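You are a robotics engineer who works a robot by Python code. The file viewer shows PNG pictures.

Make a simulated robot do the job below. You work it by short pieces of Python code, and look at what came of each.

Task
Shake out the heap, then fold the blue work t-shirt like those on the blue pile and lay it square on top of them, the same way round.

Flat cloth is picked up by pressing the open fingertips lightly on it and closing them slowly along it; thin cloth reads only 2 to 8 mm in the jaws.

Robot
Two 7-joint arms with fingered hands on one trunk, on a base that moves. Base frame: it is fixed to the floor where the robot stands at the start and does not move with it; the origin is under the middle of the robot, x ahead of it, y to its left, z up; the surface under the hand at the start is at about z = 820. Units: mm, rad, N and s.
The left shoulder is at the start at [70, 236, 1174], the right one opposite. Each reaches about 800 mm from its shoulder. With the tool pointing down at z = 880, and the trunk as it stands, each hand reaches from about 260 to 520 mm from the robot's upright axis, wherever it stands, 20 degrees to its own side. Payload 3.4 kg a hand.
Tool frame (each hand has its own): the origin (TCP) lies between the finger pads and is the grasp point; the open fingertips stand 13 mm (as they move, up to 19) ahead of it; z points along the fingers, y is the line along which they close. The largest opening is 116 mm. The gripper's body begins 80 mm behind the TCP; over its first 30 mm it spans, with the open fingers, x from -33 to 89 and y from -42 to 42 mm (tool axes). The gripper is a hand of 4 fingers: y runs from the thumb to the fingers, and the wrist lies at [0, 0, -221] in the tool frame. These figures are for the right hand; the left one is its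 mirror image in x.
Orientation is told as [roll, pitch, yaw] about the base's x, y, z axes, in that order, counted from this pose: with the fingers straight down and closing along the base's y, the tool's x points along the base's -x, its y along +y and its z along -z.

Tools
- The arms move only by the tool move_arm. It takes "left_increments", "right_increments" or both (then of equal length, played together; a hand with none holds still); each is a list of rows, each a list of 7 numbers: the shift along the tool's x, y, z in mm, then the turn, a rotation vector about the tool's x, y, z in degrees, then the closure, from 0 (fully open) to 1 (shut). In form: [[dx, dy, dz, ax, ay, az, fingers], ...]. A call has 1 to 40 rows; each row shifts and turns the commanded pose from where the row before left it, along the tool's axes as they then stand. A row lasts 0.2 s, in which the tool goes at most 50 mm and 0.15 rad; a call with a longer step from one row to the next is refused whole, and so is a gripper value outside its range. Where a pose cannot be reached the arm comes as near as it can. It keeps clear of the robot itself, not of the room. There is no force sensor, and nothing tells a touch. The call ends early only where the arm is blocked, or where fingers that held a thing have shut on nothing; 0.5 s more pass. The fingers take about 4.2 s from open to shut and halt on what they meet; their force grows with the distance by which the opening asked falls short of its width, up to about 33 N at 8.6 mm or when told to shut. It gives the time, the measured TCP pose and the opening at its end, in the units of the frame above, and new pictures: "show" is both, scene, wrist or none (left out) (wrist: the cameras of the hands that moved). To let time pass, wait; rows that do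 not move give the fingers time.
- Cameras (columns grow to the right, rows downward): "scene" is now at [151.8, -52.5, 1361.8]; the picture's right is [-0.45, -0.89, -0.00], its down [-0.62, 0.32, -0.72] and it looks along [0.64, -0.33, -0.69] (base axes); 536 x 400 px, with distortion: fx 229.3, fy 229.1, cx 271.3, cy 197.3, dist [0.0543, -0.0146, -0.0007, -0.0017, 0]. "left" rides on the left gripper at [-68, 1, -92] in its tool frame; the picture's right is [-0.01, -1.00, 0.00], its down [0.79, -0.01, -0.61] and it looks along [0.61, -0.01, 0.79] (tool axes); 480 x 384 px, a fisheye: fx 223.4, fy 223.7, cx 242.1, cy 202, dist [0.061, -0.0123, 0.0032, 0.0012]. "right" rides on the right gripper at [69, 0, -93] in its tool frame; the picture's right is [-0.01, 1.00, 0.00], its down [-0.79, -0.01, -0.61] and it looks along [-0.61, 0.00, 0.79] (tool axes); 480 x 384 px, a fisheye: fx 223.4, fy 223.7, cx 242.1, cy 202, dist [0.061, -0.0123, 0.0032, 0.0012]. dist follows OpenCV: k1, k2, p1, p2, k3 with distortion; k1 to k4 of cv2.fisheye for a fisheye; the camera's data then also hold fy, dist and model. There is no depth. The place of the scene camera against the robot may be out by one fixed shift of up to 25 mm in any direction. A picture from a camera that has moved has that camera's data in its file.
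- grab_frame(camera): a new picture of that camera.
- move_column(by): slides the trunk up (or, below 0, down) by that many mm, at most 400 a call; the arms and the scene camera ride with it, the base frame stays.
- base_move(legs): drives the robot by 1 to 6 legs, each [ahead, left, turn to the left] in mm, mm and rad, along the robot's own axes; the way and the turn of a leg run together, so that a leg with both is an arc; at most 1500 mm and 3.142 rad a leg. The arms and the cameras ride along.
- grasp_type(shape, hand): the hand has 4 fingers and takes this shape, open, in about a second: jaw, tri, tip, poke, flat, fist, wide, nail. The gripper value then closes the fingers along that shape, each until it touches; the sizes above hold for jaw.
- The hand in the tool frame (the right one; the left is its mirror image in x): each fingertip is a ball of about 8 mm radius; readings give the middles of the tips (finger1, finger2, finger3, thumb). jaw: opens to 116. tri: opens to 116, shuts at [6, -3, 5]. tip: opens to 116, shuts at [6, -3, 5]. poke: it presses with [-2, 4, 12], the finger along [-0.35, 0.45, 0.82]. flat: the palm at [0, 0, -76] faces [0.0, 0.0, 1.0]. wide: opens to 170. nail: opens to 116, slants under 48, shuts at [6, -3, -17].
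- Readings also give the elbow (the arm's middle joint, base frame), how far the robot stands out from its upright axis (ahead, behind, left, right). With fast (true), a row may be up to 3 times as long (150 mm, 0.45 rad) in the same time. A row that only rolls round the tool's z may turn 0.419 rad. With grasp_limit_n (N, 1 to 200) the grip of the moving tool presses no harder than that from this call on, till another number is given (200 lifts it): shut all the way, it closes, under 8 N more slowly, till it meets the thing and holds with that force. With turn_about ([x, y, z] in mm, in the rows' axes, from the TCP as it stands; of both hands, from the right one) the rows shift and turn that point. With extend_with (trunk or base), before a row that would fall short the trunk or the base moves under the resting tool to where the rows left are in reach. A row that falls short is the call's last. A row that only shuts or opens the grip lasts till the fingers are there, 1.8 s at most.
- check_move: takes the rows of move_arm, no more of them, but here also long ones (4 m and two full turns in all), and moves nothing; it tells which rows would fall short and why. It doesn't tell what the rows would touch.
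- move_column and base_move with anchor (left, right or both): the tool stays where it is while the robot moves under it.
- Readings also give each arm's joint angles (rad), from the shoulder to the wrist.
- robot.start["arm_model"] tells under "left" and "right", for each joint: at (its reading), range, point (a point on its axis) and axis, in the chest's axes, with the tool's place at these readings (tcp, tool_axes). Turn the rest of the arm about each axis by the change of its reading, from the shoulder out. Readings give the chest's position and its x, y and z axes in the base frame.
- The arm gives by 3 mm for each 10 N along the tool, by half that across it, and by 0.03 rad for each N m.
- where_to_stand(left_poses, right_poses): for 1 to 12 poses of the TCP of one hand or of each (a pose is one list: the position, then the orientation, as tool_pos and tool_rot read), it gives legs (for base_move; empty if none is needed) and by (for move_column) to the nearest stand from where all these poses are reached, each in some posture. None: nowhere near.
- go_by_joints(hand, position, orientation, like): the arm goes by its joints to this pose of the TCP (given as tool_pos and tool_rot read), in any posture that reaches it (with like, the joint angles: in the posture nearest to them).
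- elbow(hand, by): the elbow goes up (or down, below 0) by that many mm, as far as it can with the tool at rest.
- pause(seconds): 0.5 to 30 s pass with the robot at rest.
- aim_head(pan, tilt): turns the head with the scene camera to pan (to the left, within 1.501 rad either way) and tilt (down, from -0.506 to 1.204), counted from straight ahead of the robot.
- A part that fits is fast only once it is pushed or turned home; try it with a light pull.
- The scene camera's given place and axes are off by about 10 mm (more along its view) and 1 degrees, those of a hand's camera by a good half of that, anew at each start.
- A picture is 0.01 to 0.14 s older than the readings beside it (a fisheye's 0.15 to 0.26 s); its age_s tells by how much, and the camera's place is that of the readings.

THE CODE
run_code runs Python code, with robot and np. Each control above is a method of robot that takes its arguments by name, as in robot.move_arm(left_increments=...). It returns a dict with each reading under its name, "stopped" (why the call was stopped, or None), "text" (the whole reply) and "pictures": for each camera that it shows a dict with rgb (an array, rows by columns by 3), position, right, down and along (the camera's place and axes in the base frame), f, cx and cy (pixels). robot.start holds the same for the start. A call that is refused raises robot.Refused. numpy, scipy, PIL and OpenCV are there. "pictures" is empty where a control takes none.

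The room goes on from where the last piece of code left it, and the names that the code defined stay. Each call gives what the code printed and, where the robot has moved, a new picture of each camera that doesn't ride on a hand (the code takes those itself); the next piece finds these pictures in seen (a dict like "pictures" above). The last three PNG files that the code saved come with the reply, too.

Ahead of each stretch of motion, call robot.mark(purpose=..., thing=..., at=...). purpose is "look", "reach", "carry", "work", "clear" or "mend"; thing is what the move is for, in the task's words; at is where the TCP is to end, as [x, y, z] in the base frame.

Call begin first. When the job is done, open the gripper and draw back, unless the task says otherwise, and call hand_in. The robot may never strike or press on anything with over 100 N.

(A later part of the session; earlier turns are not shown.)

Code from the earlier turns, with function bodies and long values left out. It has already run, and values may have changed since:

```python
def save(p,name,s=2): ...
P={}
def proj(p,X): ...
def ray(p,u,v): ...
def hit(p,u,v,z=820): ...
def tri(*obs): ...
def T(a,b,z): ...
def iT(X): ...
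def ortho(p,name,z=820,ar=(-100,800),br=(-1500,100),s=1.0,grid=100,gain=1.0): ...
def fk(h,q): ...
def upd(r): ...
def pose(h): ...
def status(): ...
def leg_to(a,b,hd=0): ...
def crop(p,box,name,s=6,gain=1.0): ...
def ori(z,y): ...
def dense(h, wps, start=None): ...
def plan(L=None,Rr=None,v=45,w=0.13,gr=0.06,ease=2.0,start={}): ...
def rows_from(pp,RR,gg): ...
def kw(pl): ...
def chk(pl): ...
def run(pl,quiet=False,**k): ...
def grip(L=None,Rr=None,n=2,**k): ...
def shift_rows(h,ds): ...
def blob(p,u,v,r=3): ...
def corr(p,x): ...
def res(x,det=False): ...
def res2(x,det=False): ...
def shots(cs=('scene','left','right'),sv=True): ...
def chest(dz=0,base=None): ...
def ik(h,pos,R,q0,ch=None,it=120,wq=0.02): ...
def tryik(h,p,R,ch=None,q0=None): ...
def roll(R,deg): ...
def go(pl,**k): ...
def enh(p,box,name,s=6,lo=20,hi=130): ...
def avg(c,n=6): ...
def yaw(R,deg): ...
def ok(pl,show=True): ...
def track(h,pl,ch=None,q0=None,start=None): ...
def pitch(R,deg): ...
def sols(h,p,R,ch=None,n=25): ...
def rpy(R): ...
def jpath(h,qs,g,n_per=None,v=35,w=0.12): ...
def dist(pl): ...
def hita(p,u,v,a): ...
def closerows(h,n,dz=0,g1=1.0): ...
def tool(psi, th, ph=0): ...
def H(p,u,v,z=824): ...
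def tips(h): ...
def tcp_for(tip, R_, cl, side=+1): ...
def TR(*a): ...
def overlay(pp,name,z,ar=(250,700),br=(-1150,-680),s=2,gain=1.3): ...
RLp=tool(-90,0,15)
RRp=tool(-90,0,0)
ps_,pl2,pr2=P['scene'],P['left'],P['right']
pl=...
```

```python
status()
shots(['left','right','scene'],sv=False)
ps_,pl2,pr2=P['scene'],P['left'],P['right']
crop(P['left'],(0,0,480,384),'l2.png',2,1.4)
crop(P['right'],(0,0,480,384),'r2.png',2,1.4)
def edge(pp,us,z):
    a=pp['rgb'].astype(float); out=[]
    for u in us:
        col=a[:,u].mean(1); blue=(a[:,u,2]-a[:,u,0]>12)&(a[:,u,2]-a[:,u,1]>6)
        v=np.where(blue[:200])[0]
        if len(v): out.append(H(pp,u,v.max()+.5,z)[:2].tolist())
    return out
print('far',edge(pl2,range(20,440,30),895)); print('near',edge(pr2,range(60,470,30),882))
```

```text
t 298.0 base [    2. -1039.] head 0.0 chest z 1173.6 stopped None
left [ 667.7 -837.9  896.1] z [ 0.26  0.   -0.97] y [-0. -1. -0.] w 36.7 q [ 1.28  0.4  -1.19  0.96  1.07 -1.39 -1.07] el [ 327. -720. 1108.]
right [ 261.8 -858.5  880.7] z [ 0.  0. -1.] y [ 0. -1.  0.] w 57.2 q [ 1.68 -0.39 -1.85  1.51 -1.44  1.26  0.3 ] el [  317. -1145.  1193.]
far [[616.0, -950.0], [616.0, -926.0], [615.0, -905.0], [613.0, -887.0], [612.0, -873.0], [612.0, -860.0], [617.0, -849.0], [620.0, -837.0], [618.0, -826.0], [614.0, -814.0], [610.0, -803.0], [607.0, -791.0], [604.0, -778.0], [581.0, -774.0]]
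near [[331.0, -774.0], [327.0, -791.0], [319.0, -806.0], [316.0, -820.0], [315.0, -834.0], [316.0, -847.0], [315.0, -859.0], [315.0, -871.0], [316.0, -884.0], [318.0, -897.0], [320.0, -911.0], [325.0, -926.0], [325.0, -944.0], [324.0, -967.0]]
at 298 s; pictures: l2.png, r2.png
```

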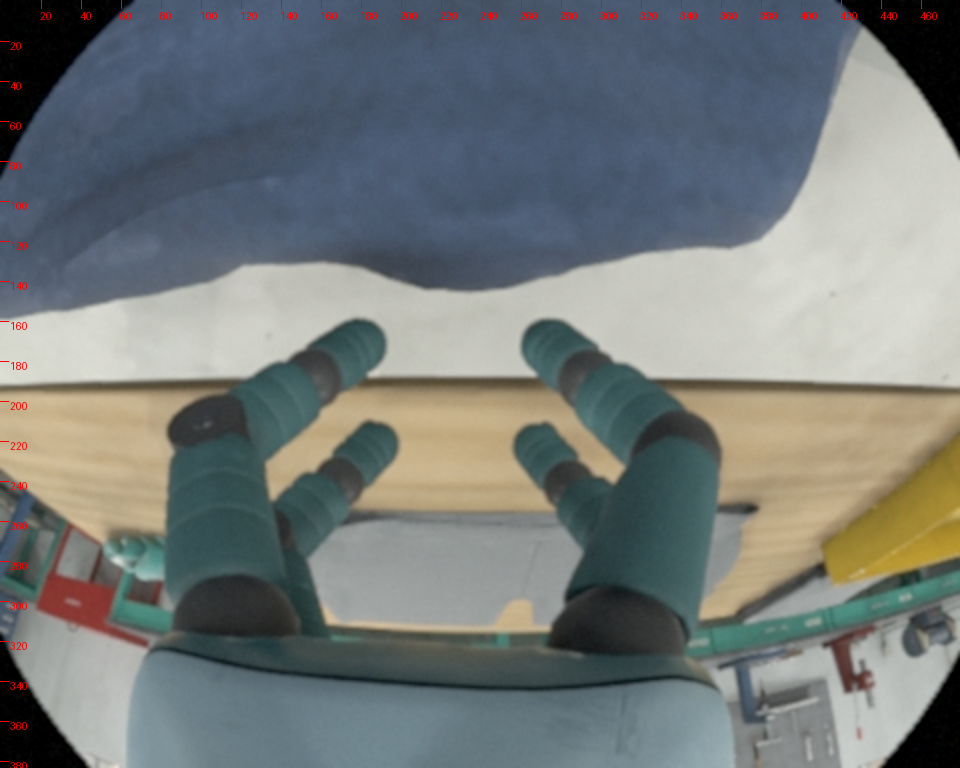

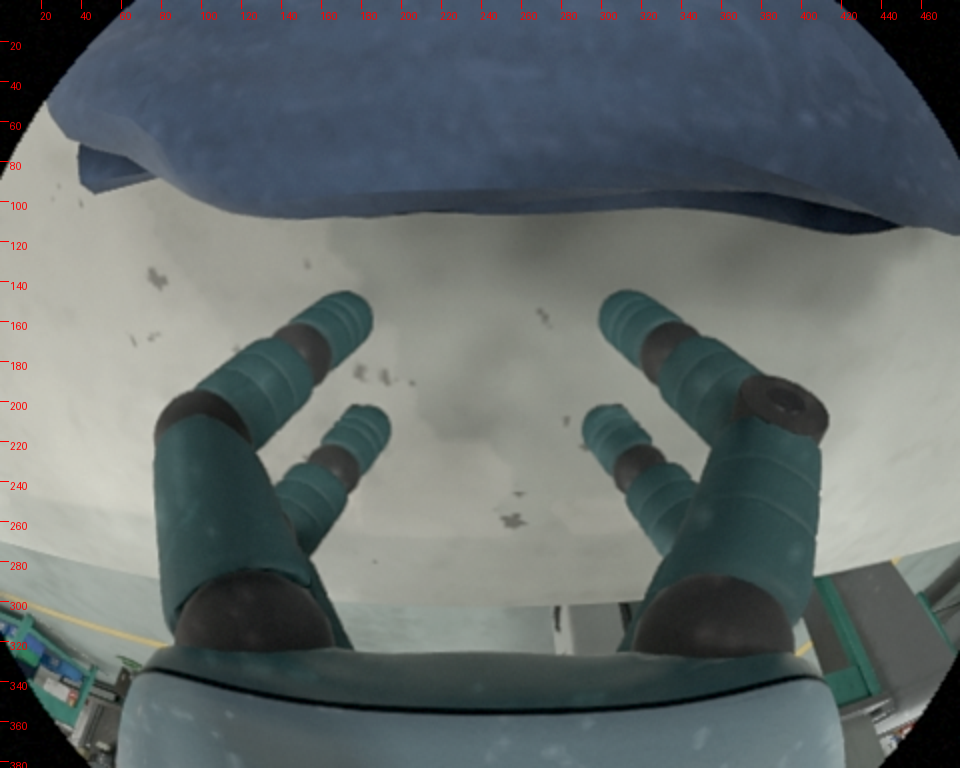

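```python
robot.mark(purpose="clear",thing="blue work t-shirt",at=T(390,-1270,1010).tolist())
pl=plan(L=[((668,-825,950),RLp,0.5),((640,-740,1000),tool(-90,0,13),0.25),((560,-620,1020),tool(-90,0,8),0.0)],Rr=[((262,-885,945),RRp,0.38),((315,-1080,995),RRp,0.2),((390,-1270,1010),RRp,0.0)],v=42,w=0.1)
go(pl)
shots(['left','right','scene'],sv=False)
ps_,pl2,pr2=avg('scene',5),P['left'],P['right']
crop(ps_,(110,70,330,240),'s3.png',5,1.3)
overlay(ps_,'o.png',890)
crop(P['right'],(0,0,480,384),'r2.png',2,1.4)
```

```text
t 301.5 base [    2. -1039.] head 0.0 chest z 1174.3 stopped None
left [ 560.  -621.1 1020.5] z [ 0.15  0.   -0.99] y [-0. -1. -0.] w 115.6 q [ 1.37  1.03 -1.06  1.33  1.35 -1.73 -1.34] el [ 235. -580. 1156.]
right [  389.  -1270.8  1009.3] z [ 0.  0. -1.] y [ 0. -1. -0.] w 115.2 q [ 1.9   1.17 -1.73  2.19 -1.39  1.61 -0.55] el [  203. -1515.  1213.]
at 302 s; pictures: scene, s3.png, o.png, r2.png
```

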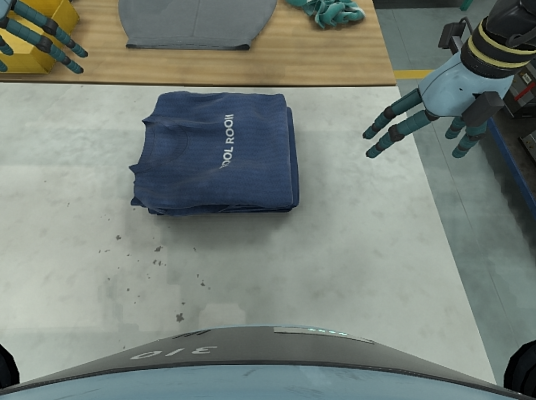

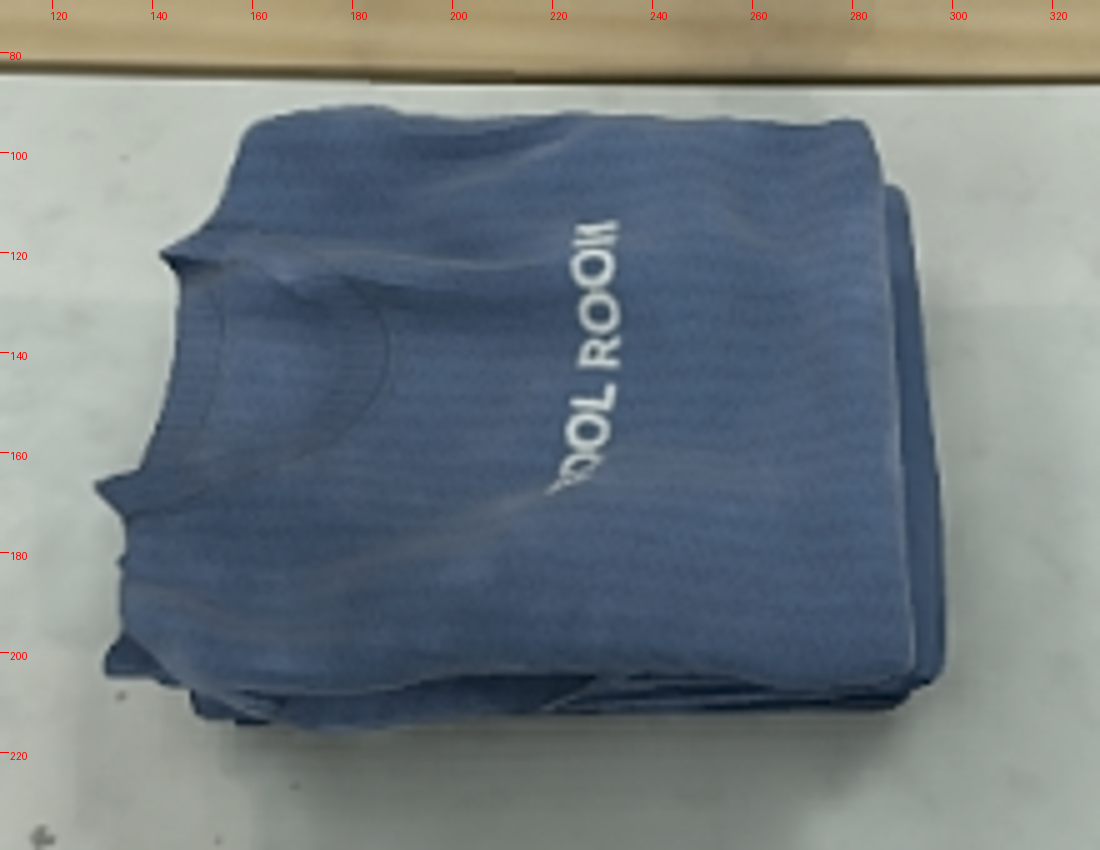

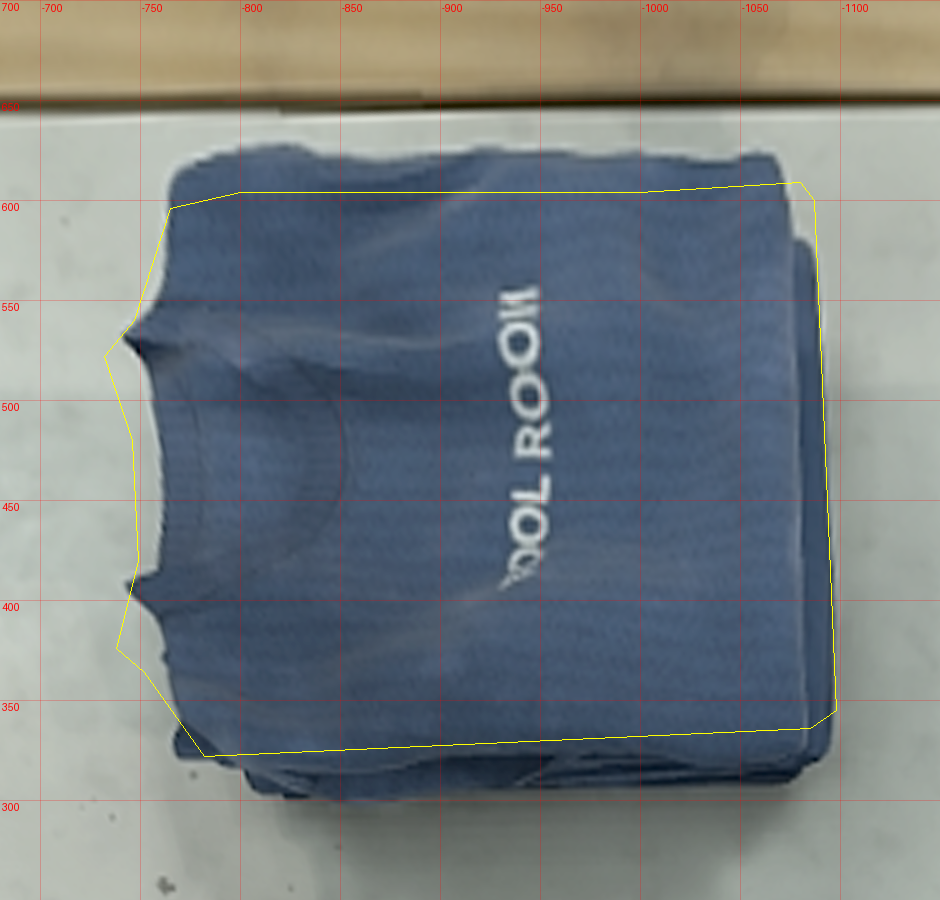

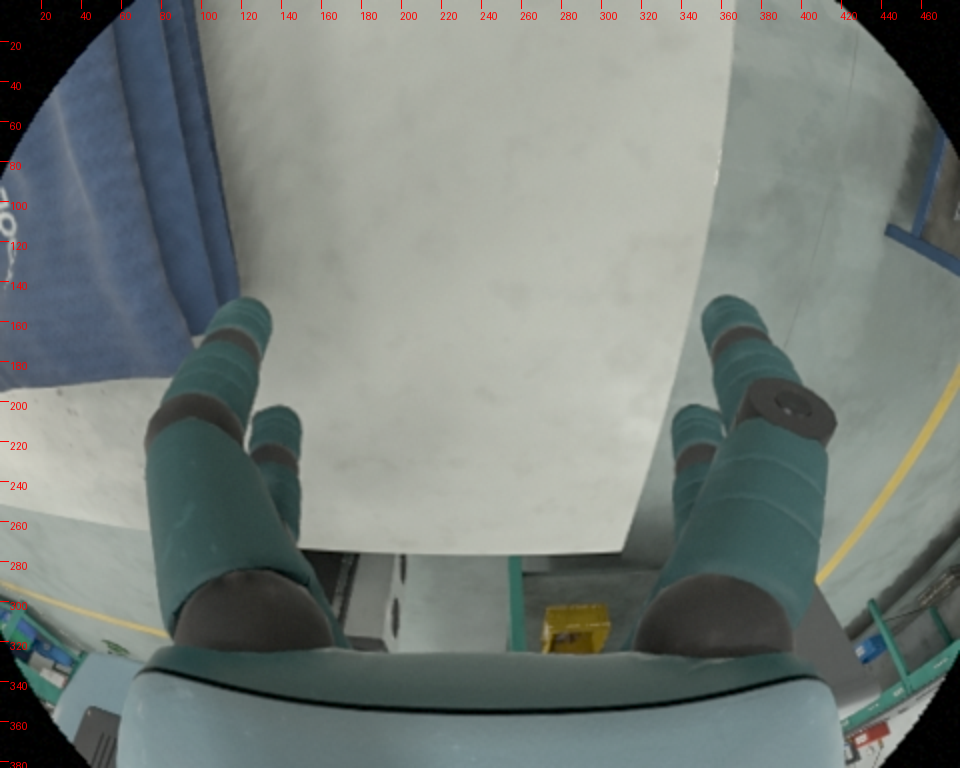

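```python
pl2=avg('left',5); pr2=avg('right',5)
enh(pl2,(0,0,200,230),'l3.png',5,30,150)
enh(ps_,(120,80,310,225),'s5.png',6,30,130)
enh(pr2,(0,0,160,220),'r3.png',5,30,150)
```

```text
at 302 s; pictures: l3.png, s5.png, r3.png
```

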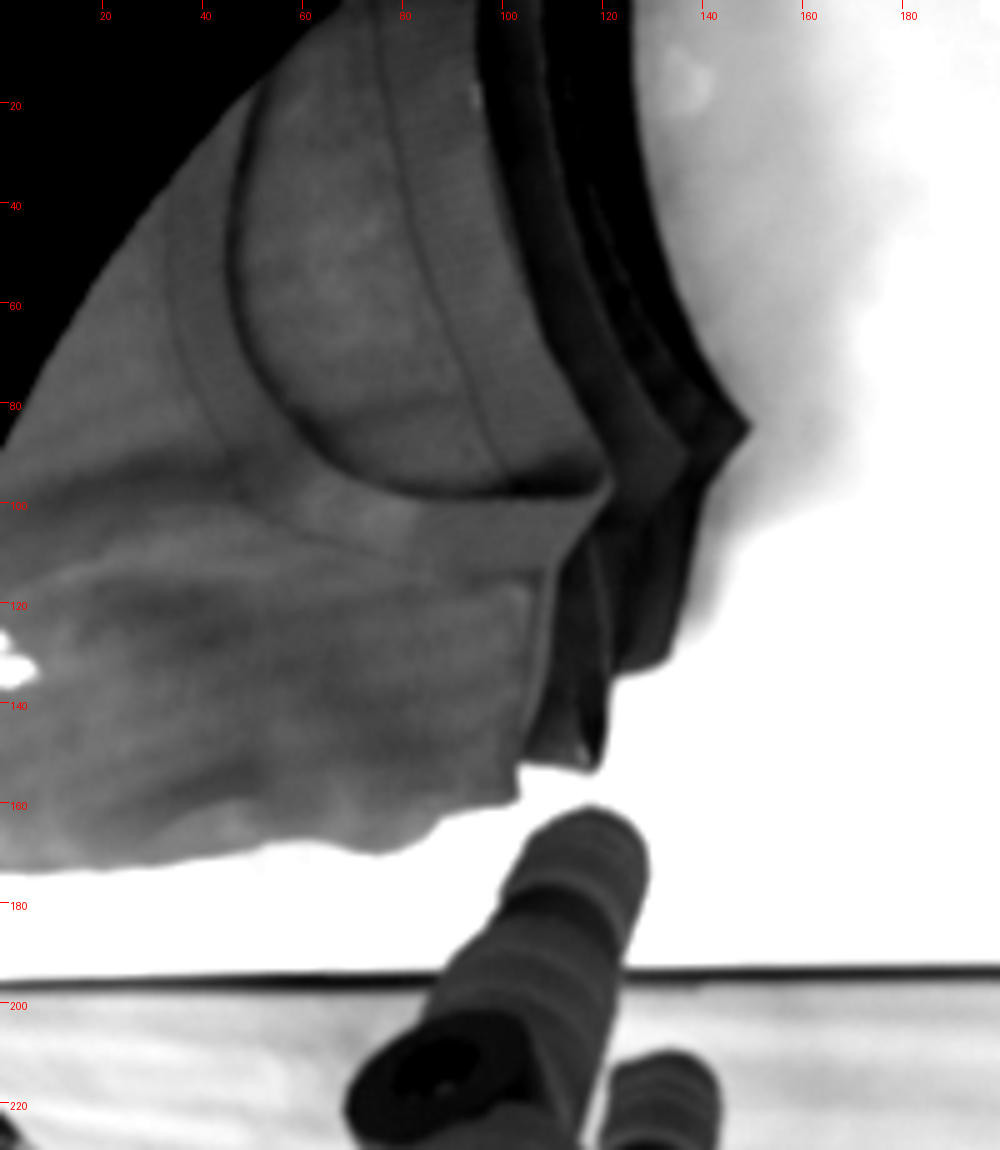

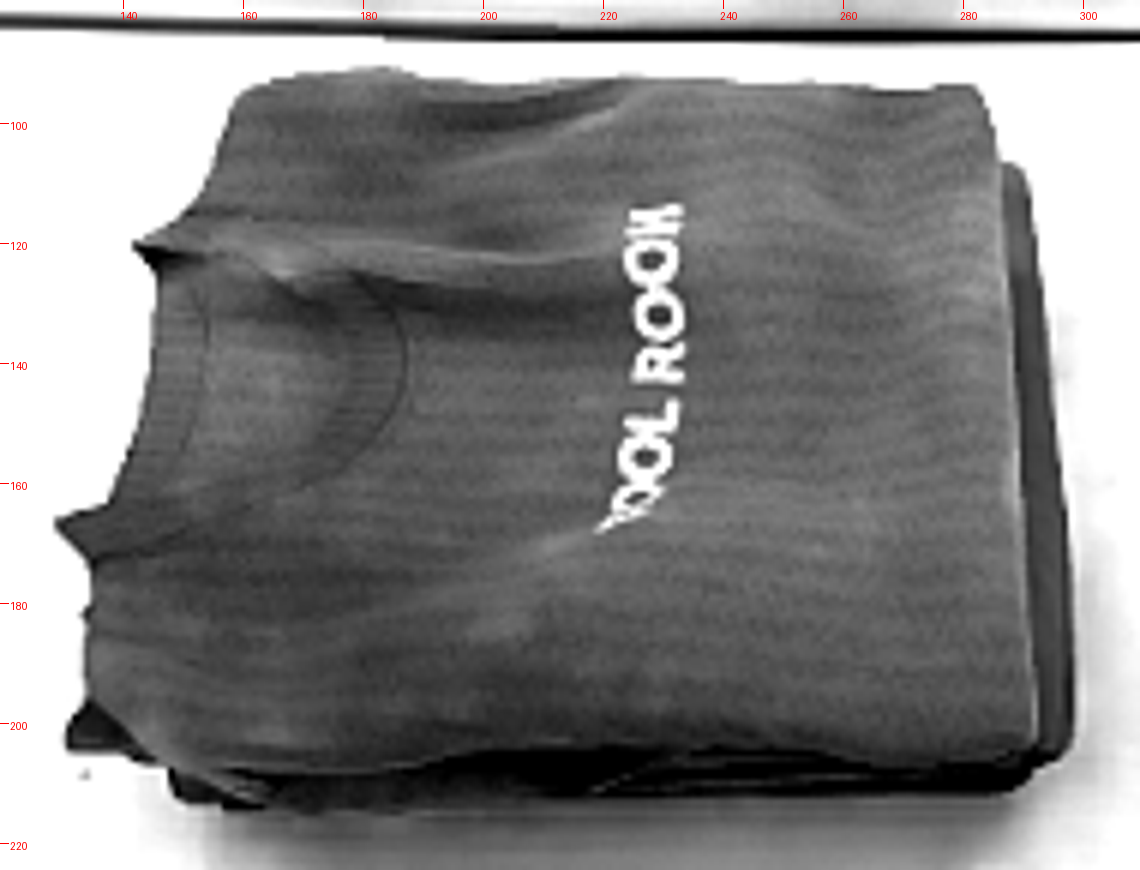

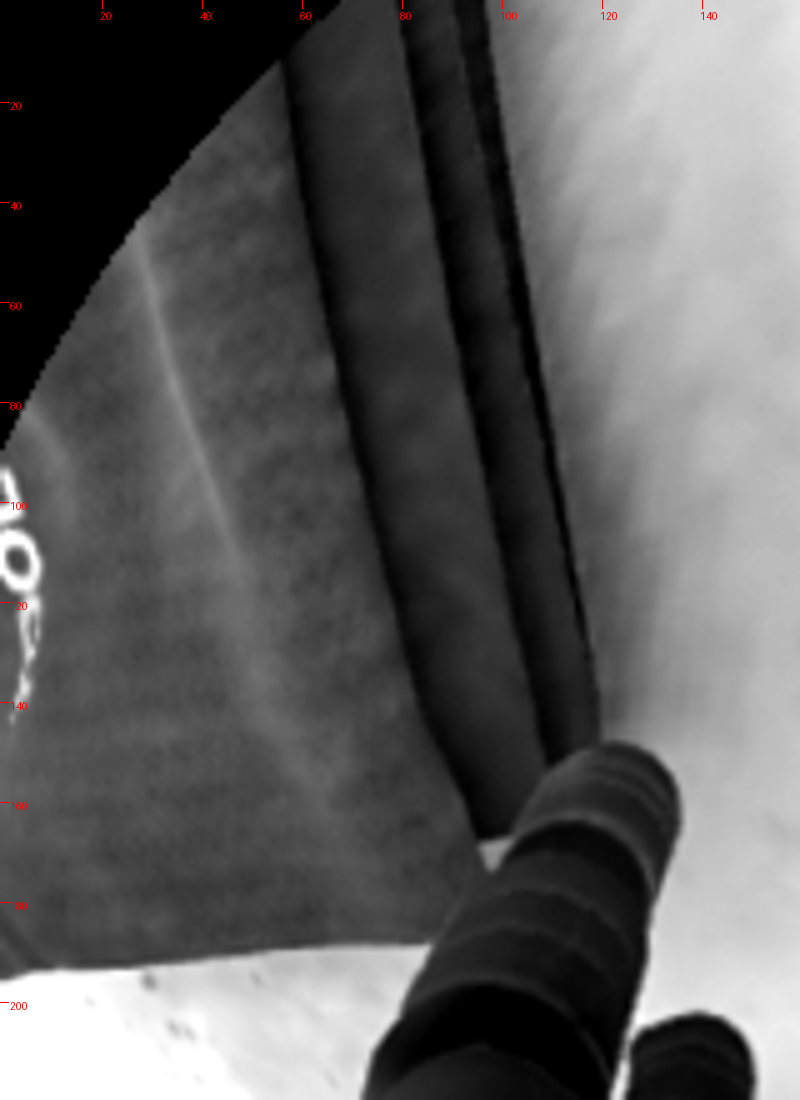

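```python
print('far neck',TR((pl2,122,97),(ps_,141.5,120.3)))
print('band/shoulder',TR((pl2,110,114),(ps_,151,115)))
print('M',TR((pl2,7.5,134),(ps_,224.5,114.8)))
print('T',TR((pr2,2,144),(ps_,219,168)))
print('O',TR((pr2,3.5,112.5),(ps_,227,155.5)))
print('far shoulder',TR((pl2,103,160),(ps_,159,95.5)))
print('far bump',TR((pl2,76,170.5),(ps_,183,90.7)))
print('pile far fold corner',H(ps_,289.5,107.5,863),'near',H(ps_,298.3,203,863),' was (605,-1084) and (338,-1099)')
print('pile neck',H(pl2,137,90,861),H(pl2,150,85,840),'far hem',H(pl2,119,154,872))
```

```text
far neck ([533.0, -739.0, 887.0], [1.4, 1.4])
band/shoulder ([549.0, -758.0, 888.0], [0.7, 0.7])
M ([543.0, -931.0, 898.0], [1.3, 1.3])
T ([406.0, -930.0, 894.0], [1.9, 1.9])
O ([447.0, -941.0, 879.0], [1.3, 1.3])
far shoulder ([595.0, -776.0, 906.0], [1.3, 1.3])
far bump ([611.0, -828.0, 904.0], [0.8, 0.8])
pile far fold corner [  605. -1087.   863.] near [  338. -1098.   863.]  was (605,-1084) and (338,-1099)
pile neck [ 534. -732.  861.] [ 535. -724.  840.] far hem [ 611. -775.  872.]
at 302 s; pictures: none, as the robot has not moved
```

Request:
hand_in()

```text
Handed in.
```

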